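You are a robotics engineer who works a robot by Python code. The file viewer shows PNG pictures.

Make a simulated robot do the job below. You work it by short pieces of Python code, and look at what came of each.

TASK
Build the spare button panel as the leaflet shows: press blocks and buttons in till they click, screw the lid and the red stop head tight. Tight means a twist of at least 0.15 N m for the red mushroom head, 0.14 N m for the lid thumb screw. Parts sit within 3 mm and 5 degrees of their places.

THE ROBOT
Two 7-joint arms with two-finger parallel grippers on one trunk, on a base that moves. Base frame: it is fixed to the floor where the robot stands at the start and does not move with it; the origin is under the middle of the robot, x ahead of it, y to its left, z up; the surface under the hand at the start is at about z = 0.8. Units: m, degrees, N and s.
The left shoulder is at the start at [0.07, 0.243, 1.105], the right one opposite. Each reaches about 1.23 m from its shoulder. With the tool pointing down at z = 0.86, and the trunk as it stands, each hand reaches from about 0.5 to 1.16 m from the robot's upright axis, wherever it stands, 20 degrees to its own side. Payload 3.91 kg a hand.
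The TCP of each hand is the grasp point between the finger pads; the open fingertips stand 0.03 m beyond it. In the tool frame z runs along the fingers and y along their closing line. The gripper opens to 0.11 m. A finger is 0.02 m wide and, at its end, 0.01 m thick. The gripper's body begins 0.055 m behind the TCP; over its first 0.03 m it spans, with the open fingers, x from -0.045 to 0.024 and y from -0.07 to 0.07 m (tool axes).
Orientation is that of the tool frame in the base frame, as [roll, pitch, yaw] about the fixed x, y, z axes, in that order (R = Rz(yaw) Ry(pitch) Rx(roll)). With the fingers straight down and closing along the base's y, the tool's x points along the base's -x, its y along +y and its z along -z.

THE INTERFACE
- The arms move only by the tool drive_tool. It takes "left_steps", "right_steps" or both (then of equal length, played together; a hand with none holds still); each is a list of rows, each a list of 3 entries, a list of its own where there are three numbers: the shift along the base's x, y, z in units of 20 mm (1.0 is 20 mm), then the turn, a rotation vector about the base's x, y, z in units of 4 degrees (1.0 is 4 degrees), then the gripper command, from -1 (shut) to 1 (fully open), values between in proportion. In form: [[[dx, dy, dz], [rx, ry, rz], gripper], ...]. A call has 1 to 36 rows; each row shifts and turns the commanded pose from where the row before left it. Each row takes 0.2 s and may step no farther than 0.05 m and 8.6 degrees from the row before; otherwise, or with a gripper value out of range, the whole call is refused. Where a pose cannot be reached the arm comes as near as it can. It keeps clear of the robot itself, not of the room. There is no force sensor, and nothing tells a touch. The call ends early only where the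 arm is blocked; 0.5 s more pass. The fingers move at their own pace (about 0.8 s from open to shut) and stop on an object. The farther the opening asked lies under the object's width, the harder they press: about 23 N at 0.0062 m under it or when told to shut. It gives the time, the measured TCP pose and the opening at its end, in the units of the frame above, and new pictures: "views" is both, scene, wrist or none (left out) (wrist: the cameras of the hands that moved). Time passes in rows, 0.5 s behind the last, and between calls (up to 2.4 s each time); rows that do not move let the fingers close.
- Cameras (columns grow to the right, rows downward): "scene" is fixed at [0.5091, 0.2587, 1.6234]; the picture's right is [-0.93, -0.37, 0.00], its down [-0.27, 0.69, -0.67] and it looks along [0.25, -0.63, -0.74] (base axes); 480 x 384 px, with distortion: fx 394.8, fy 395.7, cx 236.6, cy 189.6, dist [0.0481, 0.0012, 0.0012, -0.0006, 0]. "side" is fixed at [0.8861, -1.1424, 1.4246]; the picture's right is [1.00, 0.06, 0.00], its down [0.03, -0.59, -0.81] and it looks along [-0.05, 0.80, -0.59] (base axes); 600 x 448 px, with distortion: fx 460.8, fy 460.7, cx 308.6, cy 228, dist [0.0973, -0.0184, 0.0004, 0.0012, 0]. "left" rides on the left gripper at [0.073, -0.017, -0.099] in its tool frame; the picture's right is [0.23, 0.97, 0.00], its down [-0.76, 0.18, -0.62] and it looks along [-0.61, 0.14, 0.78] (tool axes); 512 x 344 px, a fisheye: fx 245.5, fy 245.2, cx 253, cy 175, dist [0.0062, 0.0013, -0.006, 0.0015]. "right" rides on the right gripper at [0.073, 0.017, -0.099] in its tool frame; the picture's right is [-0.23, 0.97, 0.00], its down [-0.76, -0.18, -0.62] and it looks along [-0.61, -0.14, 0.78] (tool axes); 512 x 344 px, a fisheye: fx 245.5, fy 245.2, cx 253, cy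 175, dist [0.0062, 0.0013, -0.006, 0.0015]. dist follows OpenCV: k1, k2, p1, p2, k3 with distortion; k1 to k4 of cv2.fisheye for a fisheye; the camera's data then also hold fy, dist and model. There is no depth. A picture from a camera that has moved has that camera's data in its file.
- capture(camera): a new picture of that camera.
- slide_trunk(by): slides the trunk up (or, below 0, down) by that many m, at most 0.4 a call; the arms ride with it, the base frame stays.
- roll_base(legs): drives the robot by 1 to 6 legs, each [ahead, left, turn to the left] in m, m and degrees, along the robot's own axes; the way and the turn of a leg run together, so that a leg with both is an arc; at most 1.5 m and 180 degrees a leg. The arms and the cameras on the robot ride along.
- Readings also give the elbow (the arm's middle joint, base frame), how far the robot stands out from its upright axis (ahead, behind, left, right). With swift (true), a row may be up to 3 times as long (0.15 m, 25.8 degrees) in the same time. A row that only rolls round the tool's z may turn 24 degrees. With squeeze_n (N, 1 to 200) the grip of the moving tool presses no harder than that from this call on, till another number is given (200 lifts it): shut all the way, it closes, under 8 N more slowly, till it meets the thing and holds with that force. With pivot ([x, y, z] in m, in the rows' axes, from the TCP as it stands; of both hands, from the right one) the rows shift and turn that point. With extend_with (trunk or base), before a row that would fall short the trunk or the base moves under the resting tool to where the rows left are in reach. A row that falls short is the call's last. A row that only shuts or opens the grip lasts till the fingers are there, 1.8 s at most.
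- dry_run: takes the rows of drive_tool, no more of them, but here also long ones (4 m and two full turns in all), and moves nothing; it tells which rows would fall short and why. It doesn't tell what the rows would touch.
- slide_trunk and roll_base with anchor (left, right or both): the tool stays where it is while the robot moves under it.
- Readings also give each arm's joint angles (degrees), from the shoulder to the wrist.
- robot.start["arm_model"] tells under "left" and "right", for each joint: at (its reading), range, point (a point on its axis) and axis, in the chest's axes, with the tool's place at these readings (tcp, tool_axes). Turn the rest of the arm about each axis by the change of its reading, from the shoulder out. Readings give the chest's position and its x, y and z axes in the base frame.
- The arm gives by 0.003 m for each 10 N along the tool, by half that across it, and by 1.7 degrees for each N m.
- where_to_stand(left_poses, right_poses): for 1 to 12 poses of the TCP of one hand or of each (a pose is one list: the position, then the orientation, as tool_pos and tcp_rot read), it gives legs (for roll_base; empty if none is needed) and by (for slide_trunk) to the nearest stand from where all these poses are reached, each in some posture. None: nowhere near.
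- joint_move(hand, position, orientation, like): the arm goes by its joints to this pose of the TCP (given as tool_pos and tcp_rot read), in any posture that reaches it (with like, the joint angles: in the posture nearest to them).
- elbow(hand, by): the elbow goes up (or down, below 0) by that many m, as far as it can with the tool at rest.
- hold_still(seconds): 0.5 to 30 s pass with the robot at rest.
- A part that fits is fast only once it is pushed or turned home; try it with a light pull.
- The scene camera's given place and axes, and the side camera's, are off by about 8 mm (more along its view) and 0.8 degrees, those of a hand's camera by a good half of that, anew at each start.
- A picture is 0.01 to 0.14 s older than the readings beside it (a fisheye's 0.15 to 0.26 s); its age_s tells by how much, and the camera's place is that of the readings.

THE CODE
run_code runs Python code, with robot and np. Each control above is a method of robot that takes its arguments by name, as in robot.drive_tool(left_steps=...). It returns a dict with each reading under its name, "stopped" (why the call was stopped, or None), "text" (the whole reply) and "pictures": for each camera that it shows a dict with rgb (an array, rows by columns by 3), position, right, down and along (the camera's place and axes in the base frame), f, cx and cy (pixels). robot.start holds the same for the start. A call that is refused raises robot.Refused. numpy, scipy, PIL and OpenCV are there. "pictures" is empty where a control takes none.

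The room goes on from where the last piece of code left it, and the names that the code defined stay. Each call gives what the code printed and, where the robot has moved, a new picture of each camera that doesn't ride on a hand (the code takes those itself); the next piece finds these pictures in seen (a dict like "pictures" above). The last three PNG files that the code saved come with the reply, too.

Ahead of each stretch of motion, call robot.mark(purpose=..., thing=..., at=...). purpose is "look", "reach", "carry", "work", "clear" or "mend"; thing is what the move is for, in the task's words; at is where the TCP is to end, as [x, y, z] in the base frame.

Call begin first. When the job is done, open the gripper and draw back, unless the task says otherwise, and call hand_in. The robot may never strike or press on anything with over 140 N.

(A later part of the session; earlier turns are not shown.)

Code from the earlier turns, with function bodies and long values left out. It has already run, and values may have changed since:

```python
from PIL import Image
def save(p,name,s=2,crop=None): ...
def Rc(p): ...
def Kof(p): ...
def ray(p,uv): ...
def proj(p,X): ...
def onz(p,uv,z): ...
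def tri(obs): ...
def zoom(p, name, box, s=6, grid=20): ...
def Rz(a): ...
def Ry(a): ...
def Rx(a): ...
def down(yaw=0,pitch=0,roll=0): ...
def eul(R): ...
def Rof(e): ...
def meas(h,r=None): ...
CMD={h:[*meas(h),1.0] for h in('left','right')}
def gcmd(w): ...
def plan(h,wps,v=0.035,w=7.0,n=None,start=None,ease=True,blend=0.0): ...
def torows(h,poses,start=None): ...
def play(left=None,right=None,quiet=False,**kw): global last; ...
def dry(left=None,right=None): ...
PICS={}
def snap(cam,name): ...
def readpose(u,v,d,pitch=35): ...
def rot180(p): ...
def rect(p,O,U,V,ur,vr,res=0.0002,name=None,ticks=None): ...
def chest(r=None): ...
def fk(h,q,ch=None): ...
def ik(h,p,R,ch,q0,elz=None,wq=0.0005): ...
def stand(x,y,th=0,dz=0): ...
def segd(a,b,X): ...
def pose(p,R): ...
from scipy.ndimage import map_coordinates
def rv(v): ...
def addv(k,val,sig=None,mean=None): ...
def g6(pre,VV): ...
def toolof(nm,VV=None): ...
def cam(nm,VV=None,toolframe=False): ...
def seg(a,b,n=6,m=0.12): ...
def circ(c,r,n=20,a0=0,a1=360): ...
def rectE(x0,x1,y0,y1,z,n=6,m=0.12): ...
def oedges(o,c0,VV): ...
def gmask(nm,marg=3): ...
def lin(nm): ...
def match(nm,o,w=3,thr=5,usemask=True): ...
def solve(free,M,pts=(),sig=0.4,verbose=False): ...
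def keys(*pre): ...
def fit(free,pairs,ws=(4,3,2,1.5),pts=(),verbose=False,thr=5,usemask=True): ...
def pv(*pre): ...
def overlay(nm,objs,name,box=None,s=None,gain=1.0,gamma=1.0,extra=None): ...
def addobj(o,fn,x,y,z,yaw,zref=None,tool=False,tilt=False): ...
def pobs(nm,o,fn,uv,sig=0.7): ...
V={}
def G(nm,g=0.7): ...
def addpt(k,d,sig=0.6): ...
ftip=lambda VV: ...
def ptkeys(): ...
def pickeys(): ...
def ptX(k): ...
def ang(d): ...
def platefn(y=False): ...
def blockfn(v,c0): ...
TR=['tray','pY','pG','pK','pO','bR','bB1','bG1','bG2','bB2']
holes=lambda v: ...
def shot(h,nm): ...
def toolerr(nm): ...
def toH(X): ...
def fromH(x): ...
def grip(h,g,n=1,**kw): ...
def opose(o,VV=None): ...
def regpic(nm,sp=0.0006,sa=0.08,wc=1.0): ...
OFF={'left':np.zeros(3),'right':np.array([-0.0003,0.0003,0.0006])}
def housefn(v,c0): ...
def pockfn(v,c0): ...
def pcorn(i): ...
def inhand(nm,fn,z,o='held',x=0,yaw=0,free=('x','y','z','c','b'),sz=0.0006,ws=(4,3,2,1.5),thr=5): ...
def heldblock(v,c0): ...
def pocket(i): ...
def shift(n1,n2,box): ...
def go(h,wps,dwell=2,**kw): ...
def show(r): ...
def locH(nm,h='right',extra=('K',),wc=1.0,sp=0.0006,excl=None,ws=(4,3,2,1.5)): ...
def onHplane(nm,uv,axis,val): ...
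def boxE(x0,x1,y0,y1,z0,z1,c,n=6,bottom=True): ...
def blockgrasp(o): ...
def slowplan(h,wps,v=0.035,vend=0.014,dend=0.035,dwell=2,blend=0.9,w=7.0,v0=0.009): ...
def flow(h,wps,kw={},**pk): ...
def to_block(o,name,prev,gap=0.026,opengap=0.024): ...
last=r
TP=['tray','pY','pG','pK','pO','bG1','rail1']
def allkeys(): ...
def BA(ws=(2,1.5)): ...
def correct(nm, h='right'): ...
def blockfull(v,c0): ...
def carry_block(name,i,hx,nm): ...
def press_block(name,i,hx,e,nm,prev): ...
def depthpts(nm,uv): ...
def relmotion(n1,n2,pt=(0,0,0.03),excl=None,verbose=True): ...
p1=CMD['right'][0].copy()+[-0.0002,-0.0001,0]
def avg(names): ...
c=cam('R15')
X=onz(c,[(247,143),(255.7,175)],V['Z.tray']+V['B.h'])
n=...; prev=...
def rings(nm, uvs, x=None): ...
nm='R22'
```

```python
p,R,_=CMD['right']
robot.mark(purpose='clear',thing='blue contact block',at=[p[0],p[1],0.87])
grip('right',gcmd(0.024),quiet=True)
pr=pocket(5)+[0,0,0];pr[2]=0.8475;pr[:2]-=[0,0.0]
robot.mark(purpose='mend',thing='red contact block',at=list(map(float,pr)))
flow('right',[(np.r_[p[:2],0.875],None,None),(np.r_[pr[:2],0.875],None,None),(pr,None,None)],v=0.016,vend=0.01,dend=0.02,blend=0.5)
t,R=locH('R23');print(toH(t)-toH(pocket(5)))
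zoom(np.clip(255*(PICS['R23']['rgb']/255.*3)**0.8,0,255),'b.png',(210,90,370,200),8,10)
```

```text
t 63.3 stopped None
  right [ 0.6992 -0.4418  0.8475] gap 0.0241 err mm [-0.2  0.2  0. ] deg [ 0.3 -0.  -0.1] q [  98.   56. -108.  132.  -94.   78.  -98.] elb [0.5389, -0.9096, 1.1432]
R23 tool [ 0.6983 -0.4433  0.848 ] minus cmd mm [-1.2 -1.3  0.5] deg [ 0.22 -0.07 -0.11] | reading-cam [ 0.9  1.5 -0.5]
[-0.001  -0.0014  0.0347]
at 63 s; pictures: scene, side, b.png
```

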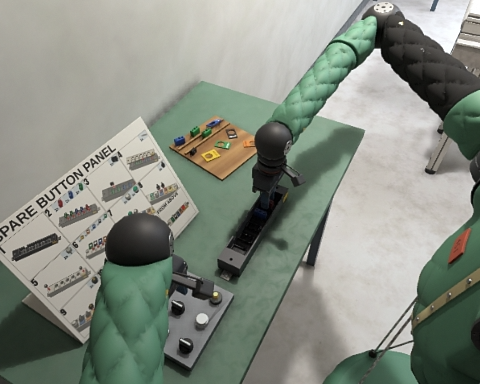

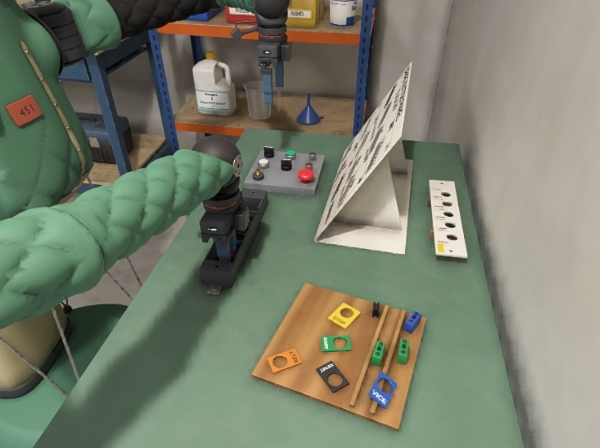

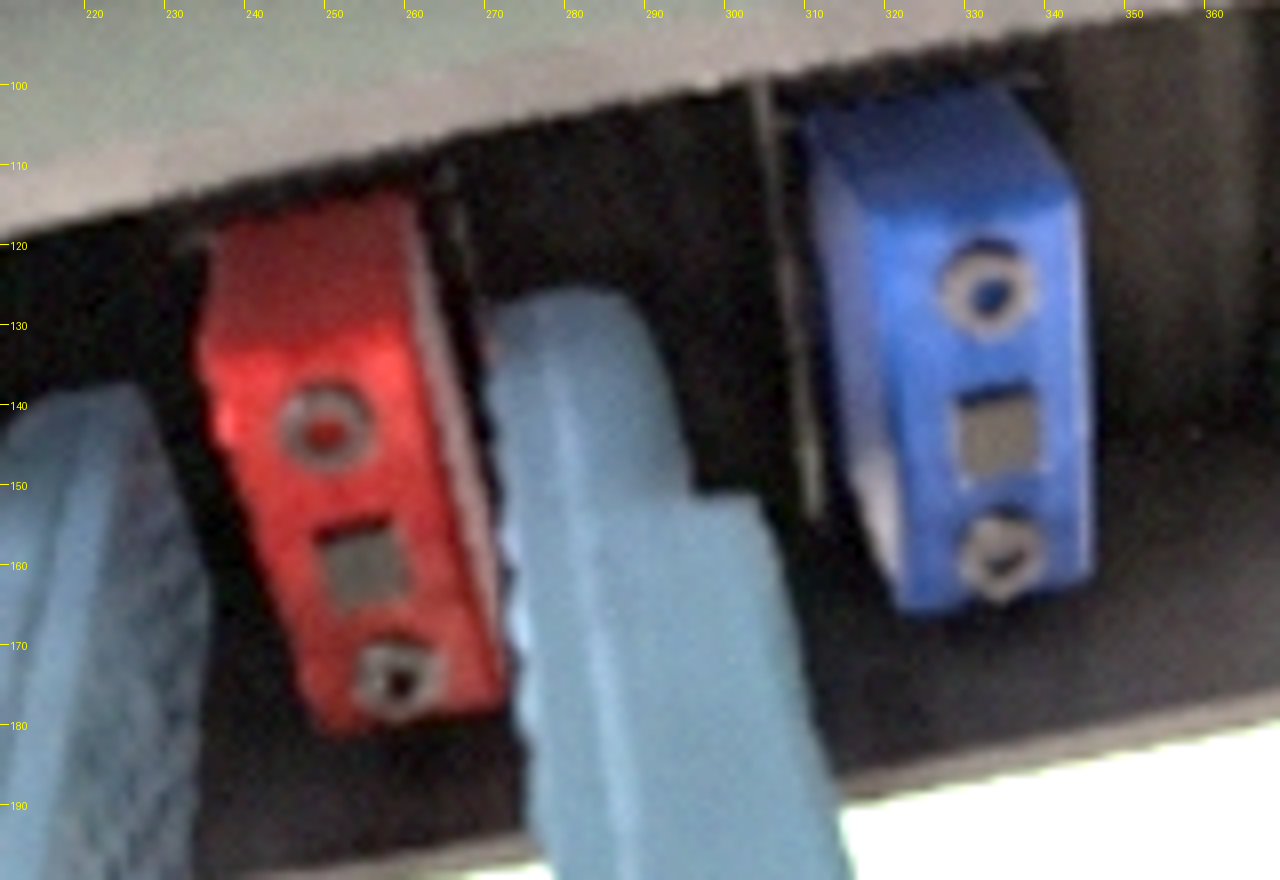

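```python
print('red',rings('R23',[(250.2,142.5),(259.3,174)]),'blue',rings('R23',[(333.1,125.8),(334.6,159)]))
p1=CMD['right'][0]+Rz(V['H.c'])@np.array([0.0006,0.0015,0])
go('right',[(p1,None,None)],n=1,dwell=0,quiet=True)
grip('right',-1,n=3,quiet=True)
t0,R=locH('R24',wc=0);print(last['right_finger_gap'])
robot.mark(purpose='work',thing='red contact block',at=[p1[0],p1[1],0.846])
go('right',[(np.r_[p1[:2],0.838],None,None)],n=3,ease=False,quiet=True)
t,R=locH('R25',wc=0);relmotion('R24','R25');print('   ',shift('R24','R25',(238,131,258,180)))
zoom(np.clip(255*(PICS['R25']['rgb']/255.*3)**0.8,0,255),'b.png',(210,90,370,200),8,10)
```

```text
red [  6.1711 -85.7112  -8.5   ] blue [  6.1643 -42.0204  -9.5   ]
R24 tool [ 0.6997 -0.4415  0.8481] minus cmd mm [-0.5 -0.9  0.6] deg [ 0.17 -0.08 -0.08] | reading-cam [ 0.2 -0.7  0.7]
0.0132
R25 tool [ 0.6993 -0.4417  0.8467] minus cmd mm [-0.8 -1.1  8.7] deg [-0.22  0.09 -0.04] | reading-cam [-0.   1.1 -0.1]
rel R24 R25 mm [-0.24 -0.37 -1.39] deg [-0.34  0.1   0.11] n 74 med 0.206
    (0.9442, array([0.0112, 0.3479], dtype=float32))
at 66 s; pictures: scene, side, b.png
```

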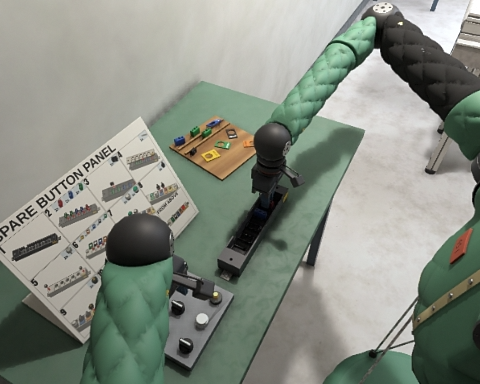

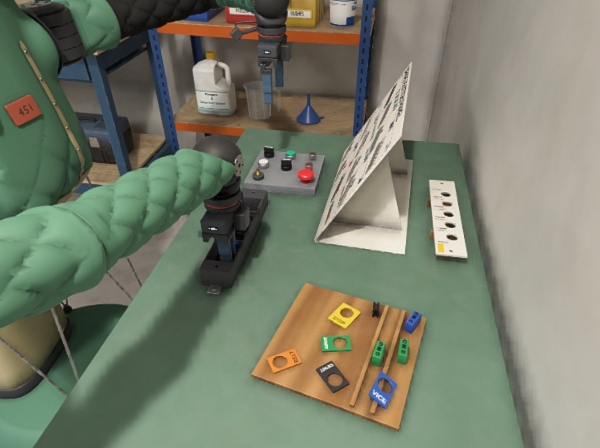

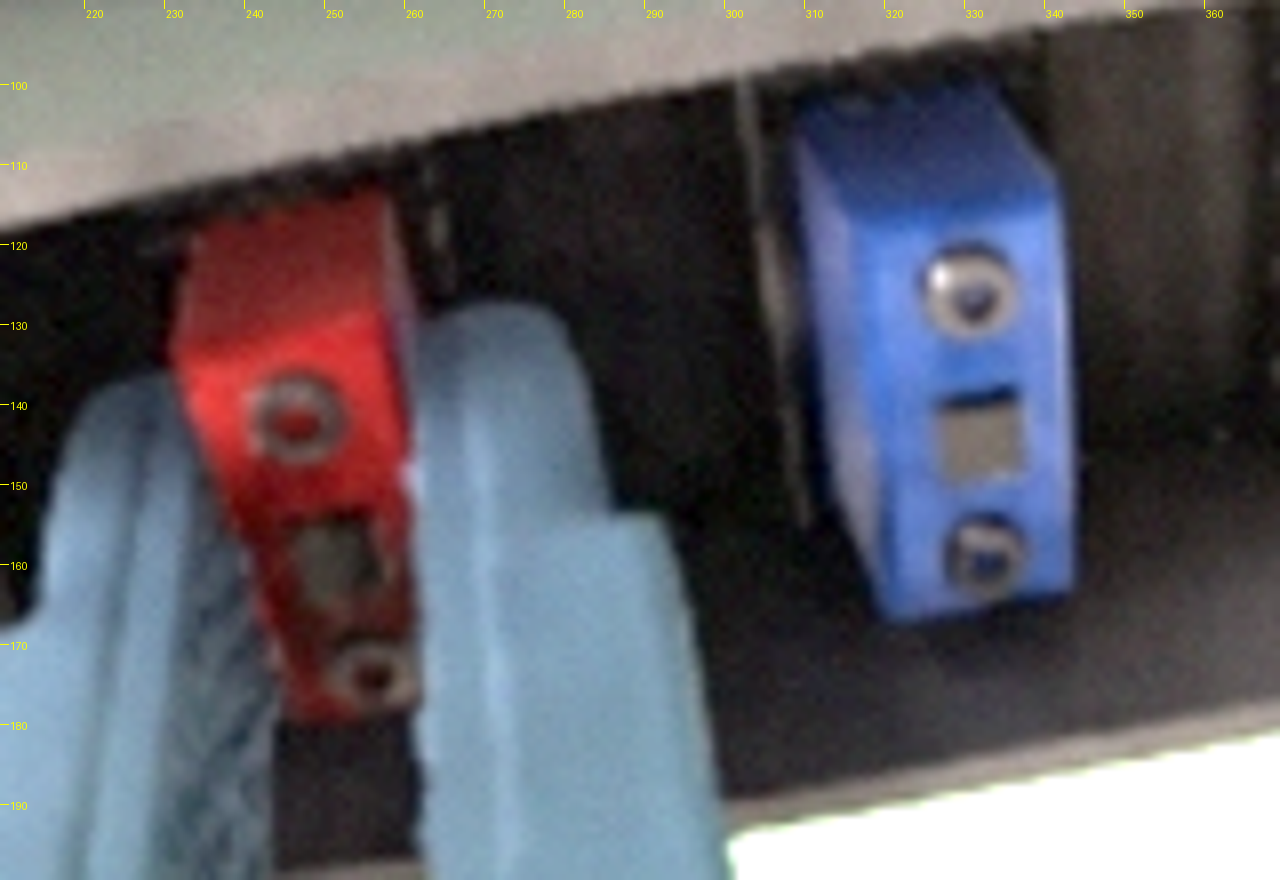

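```python
go('right',[(np.r_[p1[:2],0.8482],None,None)],n=5,quiet=True)
t,R=locH('R26',wc=0);x=relmotion('R25','R26')
def hover_block(o,name,prev,nm,gap=0.03,opengap=0.024,zh=0.878):
    p,R,g=CMD['right'];t,_=opose(o);Rg=down(V[o+'.c']);ph=np.r_[t[:2],zh]
    robot.mark(purpose='clear',thing=prev,at=[p[0],p[1],0.9])
    grip('right',gcmd(opengap),quiet=True)
    robot.mark(purpose='reach',thing=name,at=[t[0],t[1],0.849])
    pl=slowplan('right',[(np.r_[p[:2],0.912],None,None),(np.r_[t[:2],0.905],Rg,None),(ph,None,None)],blend=0.7,w=8,dend=0.015)
    pl=[(a,b,gcmd(gap) if i>5 else c) for i,(a,b,c) in enumerate(pl)]
    play(right=pl)
    shot('right',nm)
    fit(keys('P_'+nm),[(nm,k) for k in TP],ws=(4,3,2,1.5));toolerr(nm)
    pv(o);fit(keys(o),[(nm,o)],ws=(4,3,2,1.5));pv(o)
    overlay(nm,TR,'a.png',(60,0,512,260),gamma=0.7)
TP=['tray','pY','pG','pK','pO','rail1','rail2'];TR.remove('bB1')
if x[2]<0.5: hover_block('bB2','second blue contact block','red contact block','R27')
```

```text
R26 tool [ 0.6998 -0.4413  0.8483] minus cmd mm [-0.4 -0.7  0.1] deg [-0.17  0.16 -0.18] | reading-cam [ 0.  -0.7 -0.6]
rel R25 R26 mm [0.44 0.27 1.56] deg [ 0.02 -0.   -0.11] n 97 med 0.272
at 68 s; pictures: scene, side
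```

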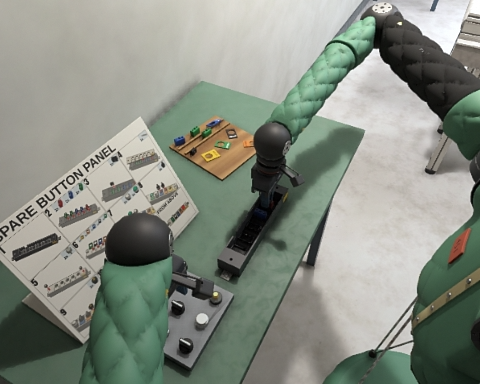

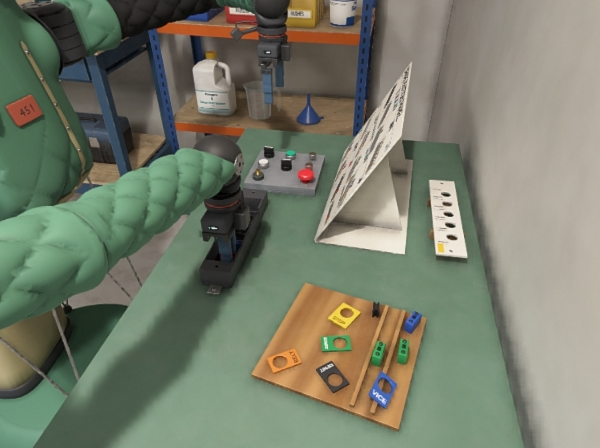

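```python
robot.mark(purpose='mend',thing='red contact block',at=[p1[0],p1[1],0.857])
go('right',[(np.r_[p1[:2],0.8575],None,None)],n=2,quiet=True)
t,R=locH('R27');print('tool vs pocket',toH(t+R@np.array([0,0,0.04]))-toH(pocket(5)),shift('R26','R27',(238,131,258,180)))
for k in('R24','R25','R26'):
    t_,R_=toolof(k);print(k,toH(t_+R_@np.array([0,0,0.04]))-toH(pocket(5)))
for k in('R20','R21_0','R21_1','R22'):
    t_,R_=toolof(k);print(k,toH(t_+R_@np.array([0,0,0.04]))-toH(pocket(4)))
zoom(np.clip(255*(PICS['R27']['rgb']/255.*3)**0.8,0,255),'b.png',(210,90,370,200),8,10)
```

```text
R27 tool [ 0.7009 -0.4411  0.8579] minus cmd mm [ 0.7 -0.5  0.4] deg [ 0.08  0.07 -0.06] | reading-cam [ 0.8 -0.4 -0.4]
tool vs pocket [0.0013 0.0012 0.0046] (0.9035, array([-0.7547, -1.008 ], dtype=float32))
R24 [ 0.0002  0.0007 -0.0052]
R25 [-0.0002  0.0001 -0.0066]
R26 [ 0.0002  0.0006 -0.005 ]
R20 [ 0.0014 -0.0001 -0.0052]
R21_0 [ 0.0014  0.0003 -0.0064]
R21_1 [ 0.0014  0.0003 -0.0065]
R22 [ 0.0015  0.0002 -0.0065]
at 69 s; pictures: scene, side, b.png
```

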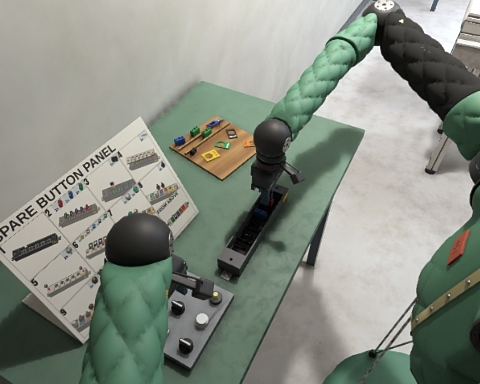

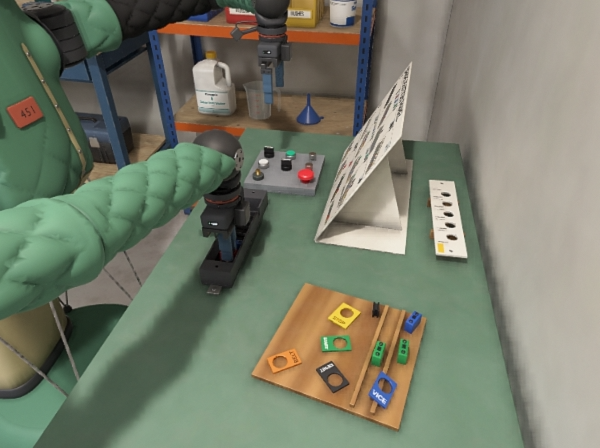

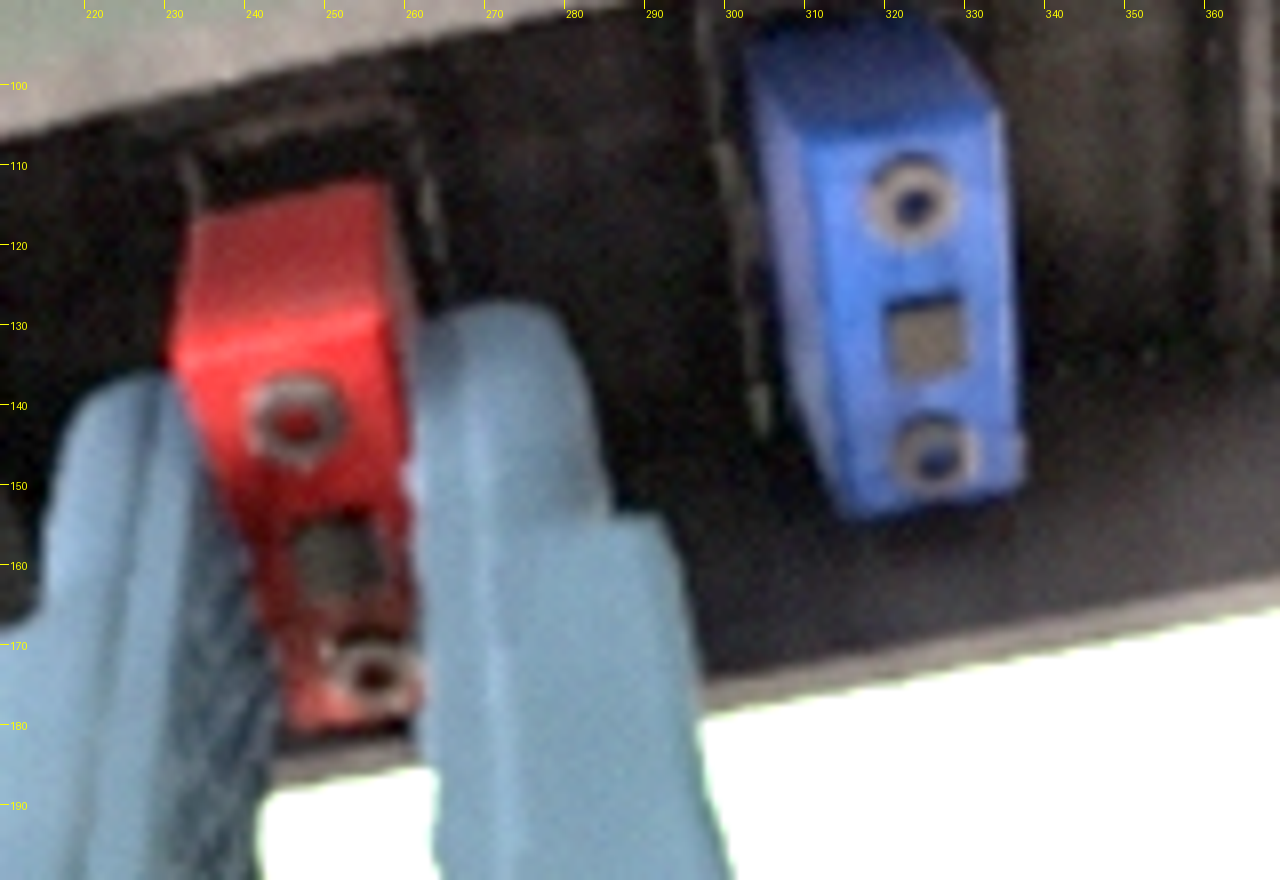

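```python
p1=CMD['right'][0]+Rz(V['H.c'])@np.array([-0.0006,-0.0009,0])
robot.mark(purpose='work',thing='red contact block',at=[p1[0],p1[1],0.8467])
go('right',[(np.r_[p1[:2],0.855],None,None),(np.r_[p1[:2],0.8365],None,None)],v=0.004,ease=False,quiet=True)
def rep(nm,i,prev=None,hx=(0,0,0.04)):
    t,R=locH(nm,wc=0);print('    vs pocket',np.round((toH(t+R@np.array(hx))-toH(pocket(i)))*1e3,1))
    if prev: return relmotion(prev,nm)
rep('R28',5)
go('right',[(np.r_[p1[:2],0.8462],None,None)],n=6,quiet=True);rep('R29',5,'R28')
go('right',[(np.r_[p1[:2],0.8476],None,None)],n=2,quiet=True);rep('R30',5,'R29')
```

```text
R28 tool [ 0.6994 -0.4419  0.8461] minus cmd mm [-0.  -0.5  9.6] deg [-0.08  0.12 -0.04] | reading-cam [ 1.5 -0.6 -1.2]
    vs pocket [-0.1  0.  -7.2]
R29 tool [ 0.6995 -0.4421  0.8456] minus cmd mm [ 0.  -0.7 -0.6] deg [ 0.06  0.08 -0.04] | reading-cam [ 1.3 -0.5 -0.7]
    vs pocket [ 0.1 -0.  -7.7]
rel R28 R29 mm [ 0.1  -0.05 -0.53] deg [ 0.07  0.19 -0.03] n 53 med 0.239
R30 tool [ 0.6997 -0.4423  0.8482] minus cmd mm [ 0.2 -0.9  0.6] deg [ 0.07 -0.02 -0.1 ] | reading-cam [ 1.5 -0.2 -0.6]
    vs pocket [ 0.3 -0.2 -5.1]
rel R29 R30 mm [ 0.39 -0.21  2.5 ] deg [ 0.01 -0.39  0.01] n 44 med 0.21
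at 73 s; pictures: scene, side
```

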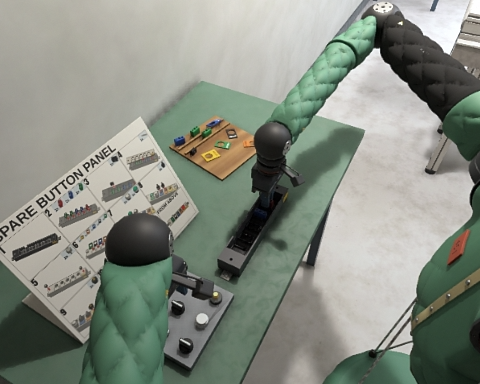

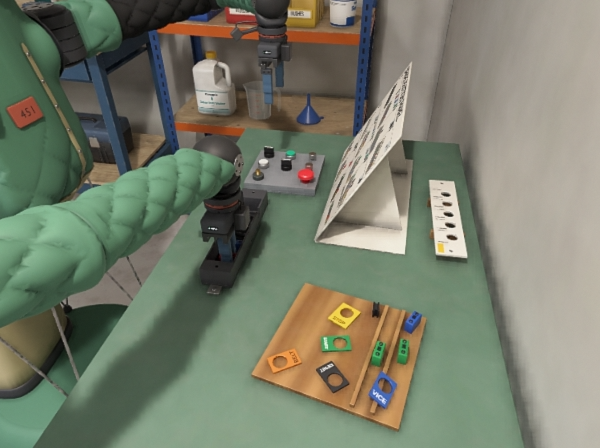

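```python
def ringpos(nm,guess,r=4.6):
    # centre of a terminal ring by its lack of colour
    a=PICS[nm]['rgb'].astype(float);sat=(a.max(2)-a.min(2))/(a.sum(2)/3+8)
    from scipy.optimize import minimize
    th=np.linspace(0,2*np.pi,24,endpoint=False)
    def f(c):
        v=0
        for rr,wt in((r-1.0,1),(r,1),(r+2.2,-2)): v+=wt*map_coordinates(sat,[c[1]+rr*np.sin(th),c[0]+rr*np.cos(th)],order=1).mean()
        return v
    c=min([(guess[0]+i,guess[1]+j) for i in range(-3,4) for j in range(-4,5)],key=f)
    return minimize(f,c,method='Nelder-Mead',options=dict(initial_simplex=np.array(c)+np.array([[0,0],[.5,0],[0,.5]]))).x
for k in('R24','R25','R26','R27','R28','R29','R30','R20','R21_0','R21_1','R22','R17a','R17b','R17c','R18_0','R18_3','R19_0','R19_1','R19_2','R10','R11'):
    g=(246.3,144) if k[1:3] in('17','18','19','10','11') else (246.3,141)
    u=ringpos(k,g);c=cam(k);t,R=opose('H');o=R.T@(c['position']-t);d=ray(c,u)[0]@R;X=o+d*(V['Kd.x']-0.0107-o[0])/d[0]
    print(k,np.round(u,2),'ring y,z',np.round(X[1:]*1e3,1),'tool z',round(toolof(k)[0][2],4))
ims=[Image.fromarray(np.clip(255*(PICS[k]['rgb']/255.*3)**0.8,0,255).astype(np.uint8)).crop((220,100,290,190)).resize((350,450),Image.BICUBIC) for k in('R27','R28','R29','R30')]
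W=Image.new('RGB',(1400,450));[W.paste(m,(350*i,0)) for i,m in enumerate(ims)];W.save('a.png')
```

```text
R24 [247.19 142.2 ] ring y,z [-85.   -7.1] tool z 0.8481
R25 [246.6  142.25] ring y,z [-85.8  -9.1] tool z 0.8467
R26 [246.57 142.43] ring y,z [-85.2  -6.6] tool z 0.8483
R27 [246.48 142.19] ring y,z [-84.5   4.6] tool z 0.8579
R28 [246.55 142.88] ring y,z [-85.9  -8.8] tool z 0.8461
R29 [246.45 142.8 ] ring y,z [-86.1  -9.3] tool z 0.8456
R30 [246.55 142.81] ring y,z [-86.1  -6.3] tool z 0.8482
R20 [246.12 139.43] ring y,z [-42.1  -8. ] tool z 0.8481
R21_0 [246.3  139.52] ring y,z [-41.7  -9.1] tool z 0.8469
R21_1 [246.3  139.57] ring y,z [-41.6  -9.3] tool z 0.8468
R22 [246.3  140.12] ring y,z [-41.7  -8.6] tool z 0.8468
R17a [246.4 145.2] ring y,z [-41.5  -8.5] tool z 0.8429
R17b [246.44 144.89] ring y,z [-41.3  -7. ] tool z 0.844
R17c [246.11 144.8 ] ring y,z [-42.1  -6.4] tool z 0.8447
R18_0 [246.25 144.75] ring y,z [-41.8  -9. ] tool z 0.8429
R18_3 [246.4 144.7] ring y,z [-41.7  -9. ] tool z 0.8429
R19_0 [246.44 144.81] ring y,z [-41.7  -8. ] tool z 0.843
R19_1 [246.4  144.88] ring y,z [-41.9  -7.7] tool z 0.8433
R19_2 [246.19 144.7 ] ring y,z [-42.2  -5.9] tool z 0.8454
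R10 [246.98 145.88] ring y,z [-85.6  -8.3] tool z 0.8429
R11 [246.89 145.89] ring y,z [-85.3  -7.6] tool z 0.843
at 73 s; pictures: a.png
```

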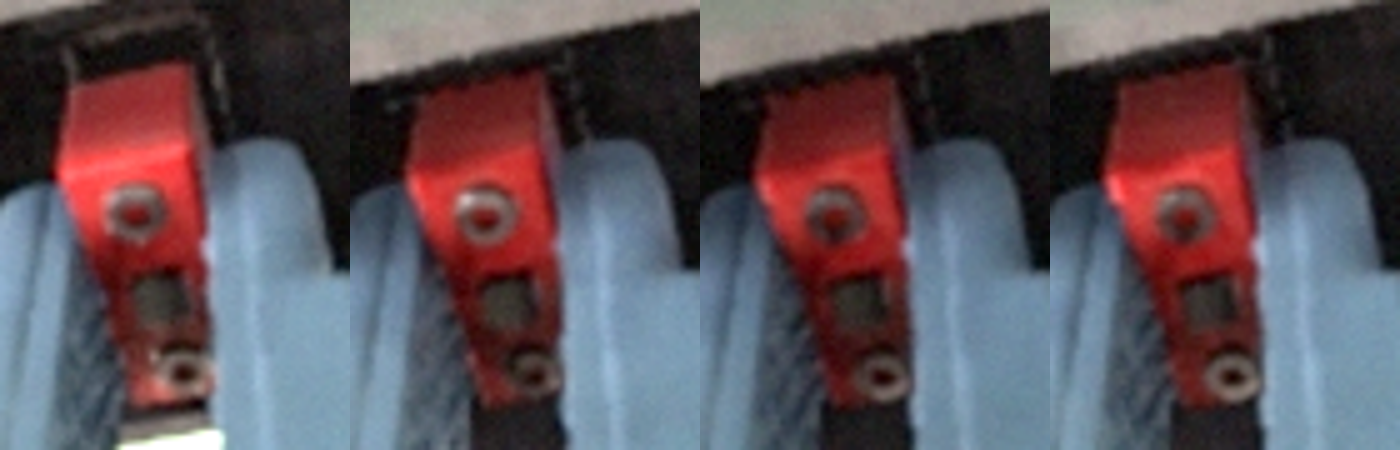

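```python
robot.mark(purpose='mend',thing='red contact block',at=[p1[0],p1[1],0.856])
go('right',[(np.r_[p1[:2],0.856],None,None)],n=2,dwell=1,quiet=True)
robot.mark(purpose='work',thing='red contact block',at=[p1[0],p1[1],0.8457])
go('right',[(np.r_[p1[:2],0.8385],None,None)],v=0.004,ease=False,quiet=True)
rep('R31',5);zt=toolof('R31')[0][2]
go('right',[(np.r_[p1[:2],zt+0.0003],None,None)],n=5,quiet=True);x=rep('R32',5,'R31')
print(ringpos('R31',(246.5,143)),ringpos('R32',(246.5,143)))
```

```text
R31 tool [ 0.6995 -0.4419  0.8457] minus cmd mm [ 0.  -0.5  7.2] deg [-0.05  0.   -0.06] | reading-cam [ 0.4 -0.5  0.7]
    vs pocket [ 0.1  0.1 -7.6]
R32 tool [ 0.6995 -0.442   0.8457] minus cmd mm [ 0.  -0.5 -0.3] deg [ 0.02 -0.04 -0.11] | reading-cam [ 0.4 -0.5  0.7]
    vs pocket [ 0.1  0.1 -7.6]
rel R31 R32 mm [0.01 0.02 0.04] deg [ 0.12  0.11 -0.02] n 134 med 0.131
[246.5683 142.6   ] [246.4773 142.8889]
at 77 s; pictures: scene, side
```

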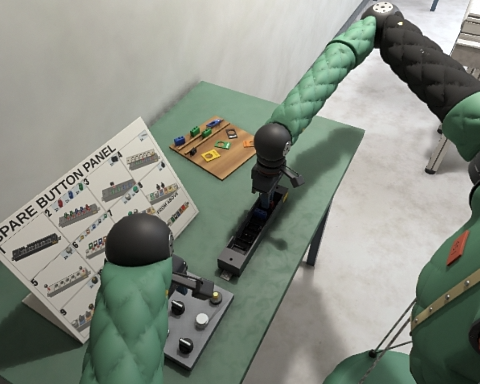

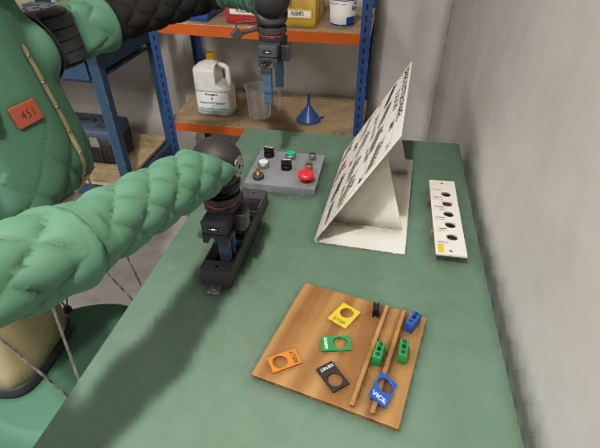

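```python
hover_block('bB2','second blue contact block','red contact block','R33')
```

```text
t 82.3 stopped None
  right [ 1.042  -0.5875  0.8799] gap 0.03 err mm [-1.2 -1.   1.9] deg [ 0.2  0.2 -0.1] q [  99.   45. -108.   82.  -82.   80.  -19.] elb [0.608, -0.8397, 1.1603]
R33 tool [ 1.0444 -0.5873  0.8796] minus cmd mm [ 1.2 -0.8  1.6] deg [0.24 0.29 0.1 ] | reading-cam [-2.4 -0.2  0.3]
bB2 x=1043.22(0.46) y=-586.50(0.46) c=-125.83(0.64)
bB2 x=1043.83(0.09) y=-587.12(0.10) c=-125.06(0.38)
at 82 s; pictures: scene, side, a.png
```

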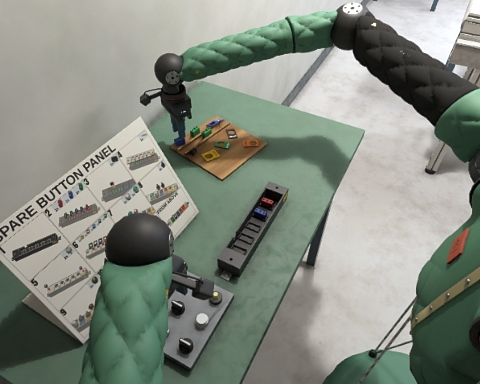

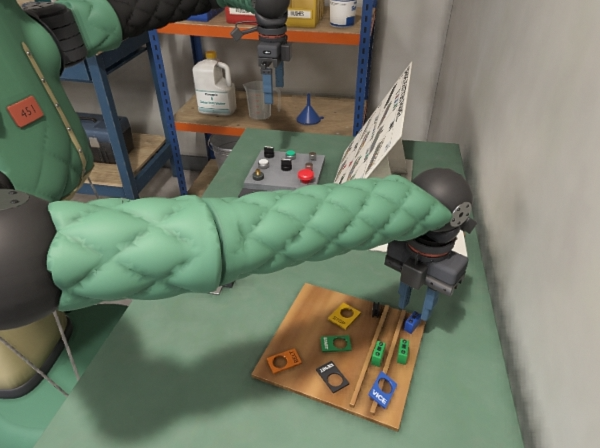

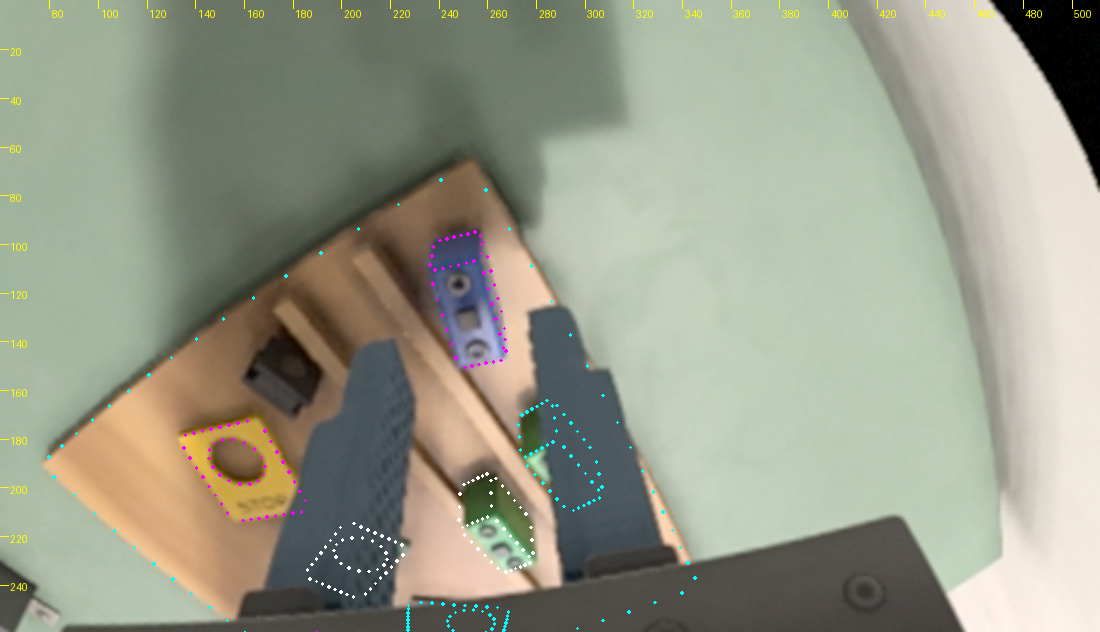

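```python
def descend_block(o,prev,nm,name):
    t,R=opose(o);pg=np.array([t[0],t[1],V['Z.tray']+0.0402])-correct(prev)
    go('right',[(pg,down(V[o+'.c']),None)],v=0.014)
    shot('right',nm);fit(keys('P_'+nm),[(nm,k) for k in TP],ws=(4,3,2,1.5));toolerr(nm)
    tt,RR=toolof(nm);hx=RR.T@(t-tt)
    inhand(nm,heldblock,hx[2],free=('x','y'),x=hx[0])
    M=match(nm,'held',1.5,5,False);ok=M['ok'].mean()>0.6 and abs(V['held.x']-hx[0])<0.0015 and abs(V['held.y']-hx[1])<0.002
    print('expected in hand',hx,'edges',M['ok'].mean(),'ring',ringpos(nm,(246.5,140)),ok)
    overlay(nm,['held'],'b.png',(180,90,330,220),4,gamma=0.7)
    return ok,np.array([(hx[0]+V['held.x'])/2,0,hx[2]])
OFF['right']=np.array([-0.0005,0.0,0.0012])
ok,hx=descend_block('bB2','R33','R34','second blue contact block')
if ok: e=carry_block('second blue contact block',3,hx,'R35');print(ringpos('R35',(246.5,140)))
```

```text
t 83.8 stopped None
  right [ 1.0411 -0.5855  0.8485] gap 0.03 err mm [-1.5  0.8  0.4] deg [-0.3  0.2 -0.3] q [  97.   44. -108.   82.  -83.   78.  -19.] elb [0.6119, -0.8394, 1.1475]
R34 tool [ 1.0445 -0.5861  0.8494] minus cmd mm [1.9 0.2 1.4] deg [-0.3   0.31 -0.29] | reading-cam [-3.4  0.6 -0.9]
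held x=-0.52(0.11) y=0.20(0.06) c=0.00(0.44) z=40.01(0.43) a=0.00(0.00) b=0.00(0.40)
expected in hand [-0.0009  0.0001  0.04  ] edges 0.9375 ring [248.6   141.889] True
gap 0.013
t 90.3 stopped None
  right [ 0.7101 -0.3565  0.8544] gap 0.013 err mm [ 1.5 -0.4 -0.7] deg [-0.2  0.1  0.1] q [  99.   45. -106.  129.  -92.   78.  -90.] elb [0.6099, -0.8403, 1.1524]
R35 tool [ 0.7094 -0.3559  0.8549] minus cmd mm [ 0.8  0.2 -0.2] deg [-0.21  0.03 -0.06] | reading-cam [ 0.7 -0.6 -0.5]
held x=0.23(0.10) y=-0.94(0.09) c=0.00(0.44) z=40.01(0.43) a=0.00(0.00) b=0.00(0.40)
block bottom vs pocket [0.0013 0.0002 0.0016]
[247.0163 142.4317]
at 90 s; pictures: scene, side, b.png, a.png
```

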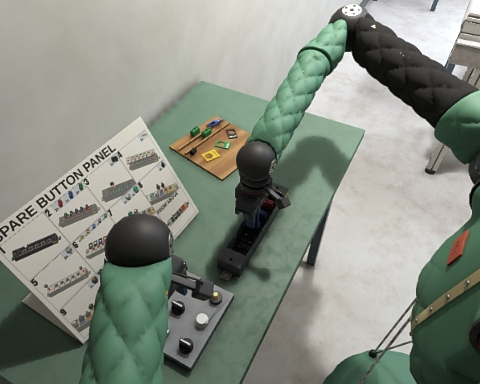

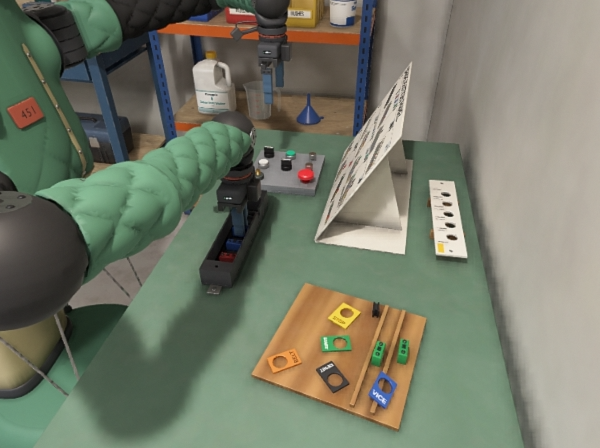

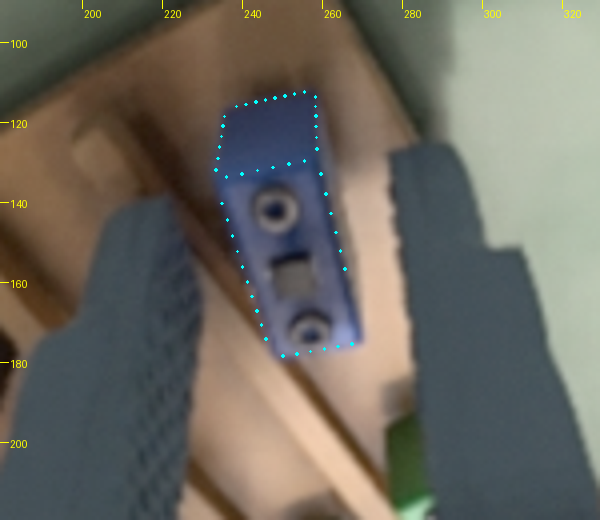

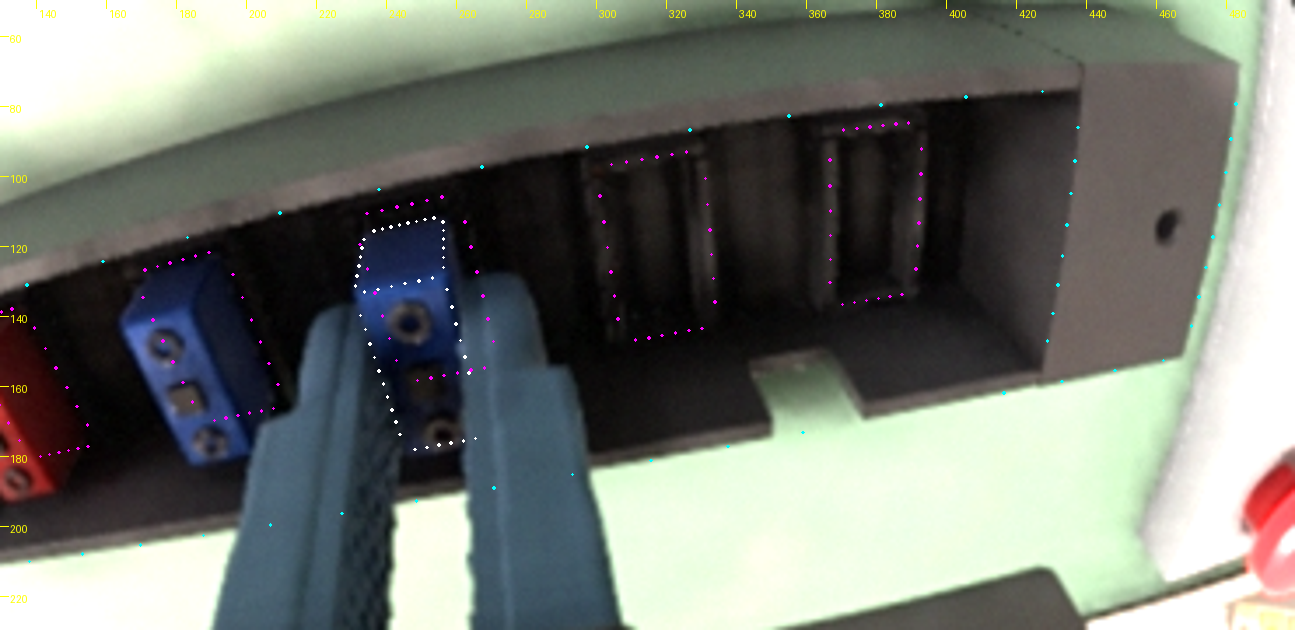

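```python
def press_block(name,i,hx,prev,nm):
    t,R=toolof(prev);zs=0.8066+hx[2];v=ringpos(prev,(246.5,141))[1]
    xt=0.0001-(v-(142.8-(zs-0.8457)*1010))/1720     # tool x that centres the block
    e=toH(t+R@np.array([0,0,0.04]))-toH(pocket(i));print('x target',xt,'now',e)
    p1=CMD['right'][0]+Rz(V['H.c'])@np.array([xt-e[0],-e[1],0])
    robot.mark(purpose='work',thing=name,at=[p1[0],p1[1],zs])
    go('right',[(p1-[0,0,0.001],None,None),(np.r_[p1[:2],zs-0.0072],None,None)],v=0.0035,ease=False,quiet=True)
    rep(nm+'a',i);zt=toolof(nm+'a')[0][2];print('seat expected',zs,'got',zt,'ring',v,ringpos(nm+'a',(246.5,141)))
    if zt>zs+0.0007: print('NOT HOME');return False
    go('right',[(np.r_[p1[:2],zt+0.0003],None,None)],n=5,quiet=True);x=rep(nm+'b',i,nm+'a')
    overlay(nm+'b',['H'],'c.png',(100,50,500,230),3,gain=2)
    return x[2]<0.45
ok=press_block('second blue contact block',3,hx,'R35','R36');print(ok)
if ok:
    TR.remove('bB2');hover_block('bG2','green contact block','second blue contact block','R37',gap=0.028)
```

```text
x target -0.00022158454718671823 now [0.0005 0.0002 0.0017]
R36a tool [ 0.7089 -0.3566  0.8466] minus cmd mm [ 1.  -0.4  7.2] deg [-0.1   0.03  0.01] | reading-cam [ 0.8 -1.3  0.1]
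    vs pocket [ 0.1 -0.5 -6.7]
seat expected 0.846612318573724 got 0.8465803762804163 ring 142.43168366169994 [246.5567 142.111 ]
R36b tool [ 0.7089 -0.3568  0.8466] minus cmd mm [ 1.  -0.6 -0.3] deg [-0.06 -0.02  0.03] | reading-cam [ 0.8 -1.1  0.1]
    vs pocket [ 0.1 -0.7 -6.7]
rel R36a R36b mm [-0.01 -0.03 -0.03] deg [-0.01  0.08 -0.03] n 171 med 0.105
True
t 99.0 stopped None
  right [ 1.0202 -0.6484  0.8764] gap 0.0278 err mm [ 0.6  0.6 -1.6] deg [ 0.1 -0.1  0. ] q [ 100.   50. -108.   84.  -83.   80.  -45.] elb [0.5699, -0.8766, 1.1512]
R37 tool [ 1.021  -0.6488  0.8773] minus cmd mm [ 1.4  0.2 -0.7] deg [ 0.22 -0.11 -0.04] | reading-cam [-0.8  0.4 -0.9]
bG2 x=1019.64(0.44) y=-649.01(0.44) c=-102.73(0.40)
bG2 x=1019.67(0.07) y=-649.81(0.11) c=-102.44(0.36)
at 99 s; pictures: scene, side, c.png, a.png
```

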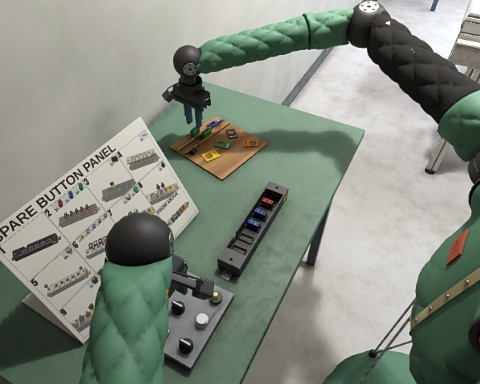

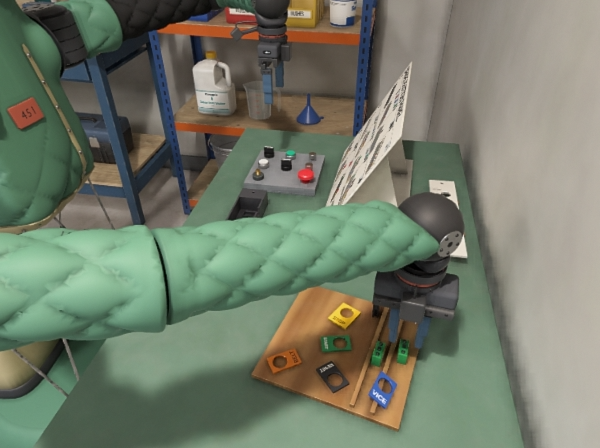

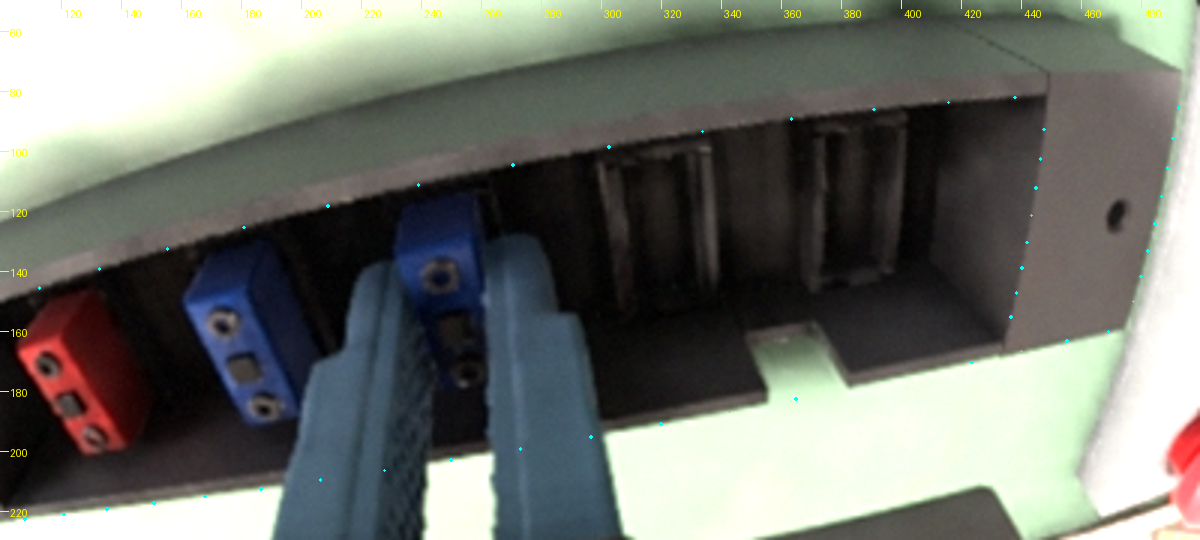

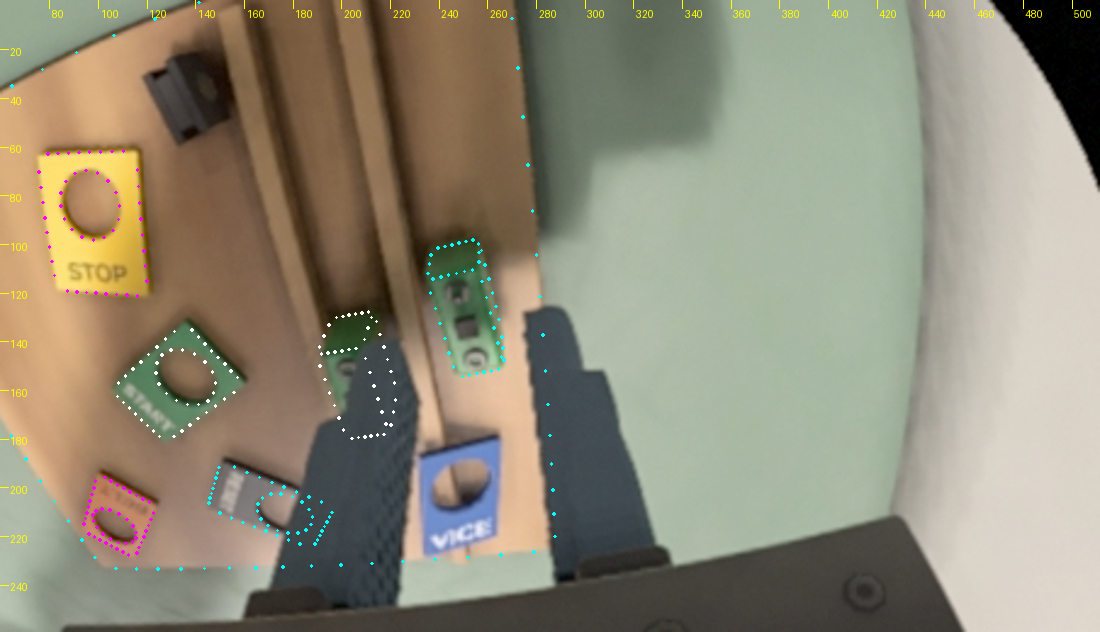

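```python
OFF['right']=np.array([0.0003,0.0,0.0002])
ok,hx=descend_block('bG2','R37','R38','green contact block')
if ok:
    e=carry_block('green contact block',2,hx,'R39');print(ringpos('R39',(246.5,140)))
    if np.abs(e[:2]).max()<0.0025 and 0<e[2]<0.006:
        ok=press_block('green contact block',2,hx,'R39','R40');print(ok)
```

```text
t 100.3 stopped None
  right [ 1.0185 -0.6509  0.8512] gap 0.0278 err mm [ 0.2 -0.8  0.8] deg [ 0.1 -0.1 -0.3] q [  98.   50. -108.   84.  -84.   78.  -45.] elb [0.57, -0.8781, 1.1418]
R38 tool [ 1.0196 -0.6504  0.8516] minus cmd mm [ 1.3 -0.3  1.2] deg [ 0.2  -0.19 -0.34] | reading-cam [-1.1 -0.5 -0.4]
held x=0.51(0.11) y=0.12(0.06) c=0.00(0.44) z=42.18(0.43) a=0.00(0.00) b=0.00(0.40)
expected in hand [ 0.0004 -0.0002  0.0422] edges 0.9583333333333334 ring [246.76   137.4433] True
gap 0.0128
t 107.1 stopped None
  right [ 0.7158 -0.3141  0.8586] gap 0.0128 err mm [2.2 0.4 0.3] deg [-0.1  0.1 -0.3] q [  98.   40. -106.  127.  -92.   78.  -87.] elb [0.6438, -0.8005, 1.1575]
R39 tool [ 0.7143 -0.314   0.8584] minus cmd mm [0.7 0.5 0.1] deg [-0.12  0.06 -0.38] | reading-cam [ 1.5 -0.1  0.2]
held x=1.62(0.09) y=-1.20(0.08) c=0.00(0.44) z=42.18(0.43) a=0.00(0.00) b=0.00(0.40)
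block bottom vs pocket [0.0003 0.0004 0.0029]
[245.5227 137.3   ]
x target 0.0014897669809360687 now [0.0008 0.0004 0.0051]
R40a tool [ 0.7152 -0.315   0.8479] minus cmd mm [ 0.9 -0.   6.3] deg [-0.01 -0.05 -0.31] | reading-cam [1.3 0.2 1.5]
    vs pocket [ 1.8 -0.4 -5.4]
seat expected 0.8487788363480406 got 0.8478820710896939 ring 137.29997608126894 [245.5568 137.4   ]
R40b tool [ 0.7147 -0.3156  0.8493] minus cmd mm [ 0.5 -0.6  1.1] deg [ 0.1   0.09 -0.03] | reading-cam [ 1.1 -0.1 -0.3]
    vs pocket [ 1.3 -0.9 -4. ]
rel R40a R40b mm [-0.37 -0.4   1.43] deg [-0.02 -0.27  0.27] n 68 med 0.226
False
at 110 s; pictures: scene, side, b.png, a.png, c.png
```

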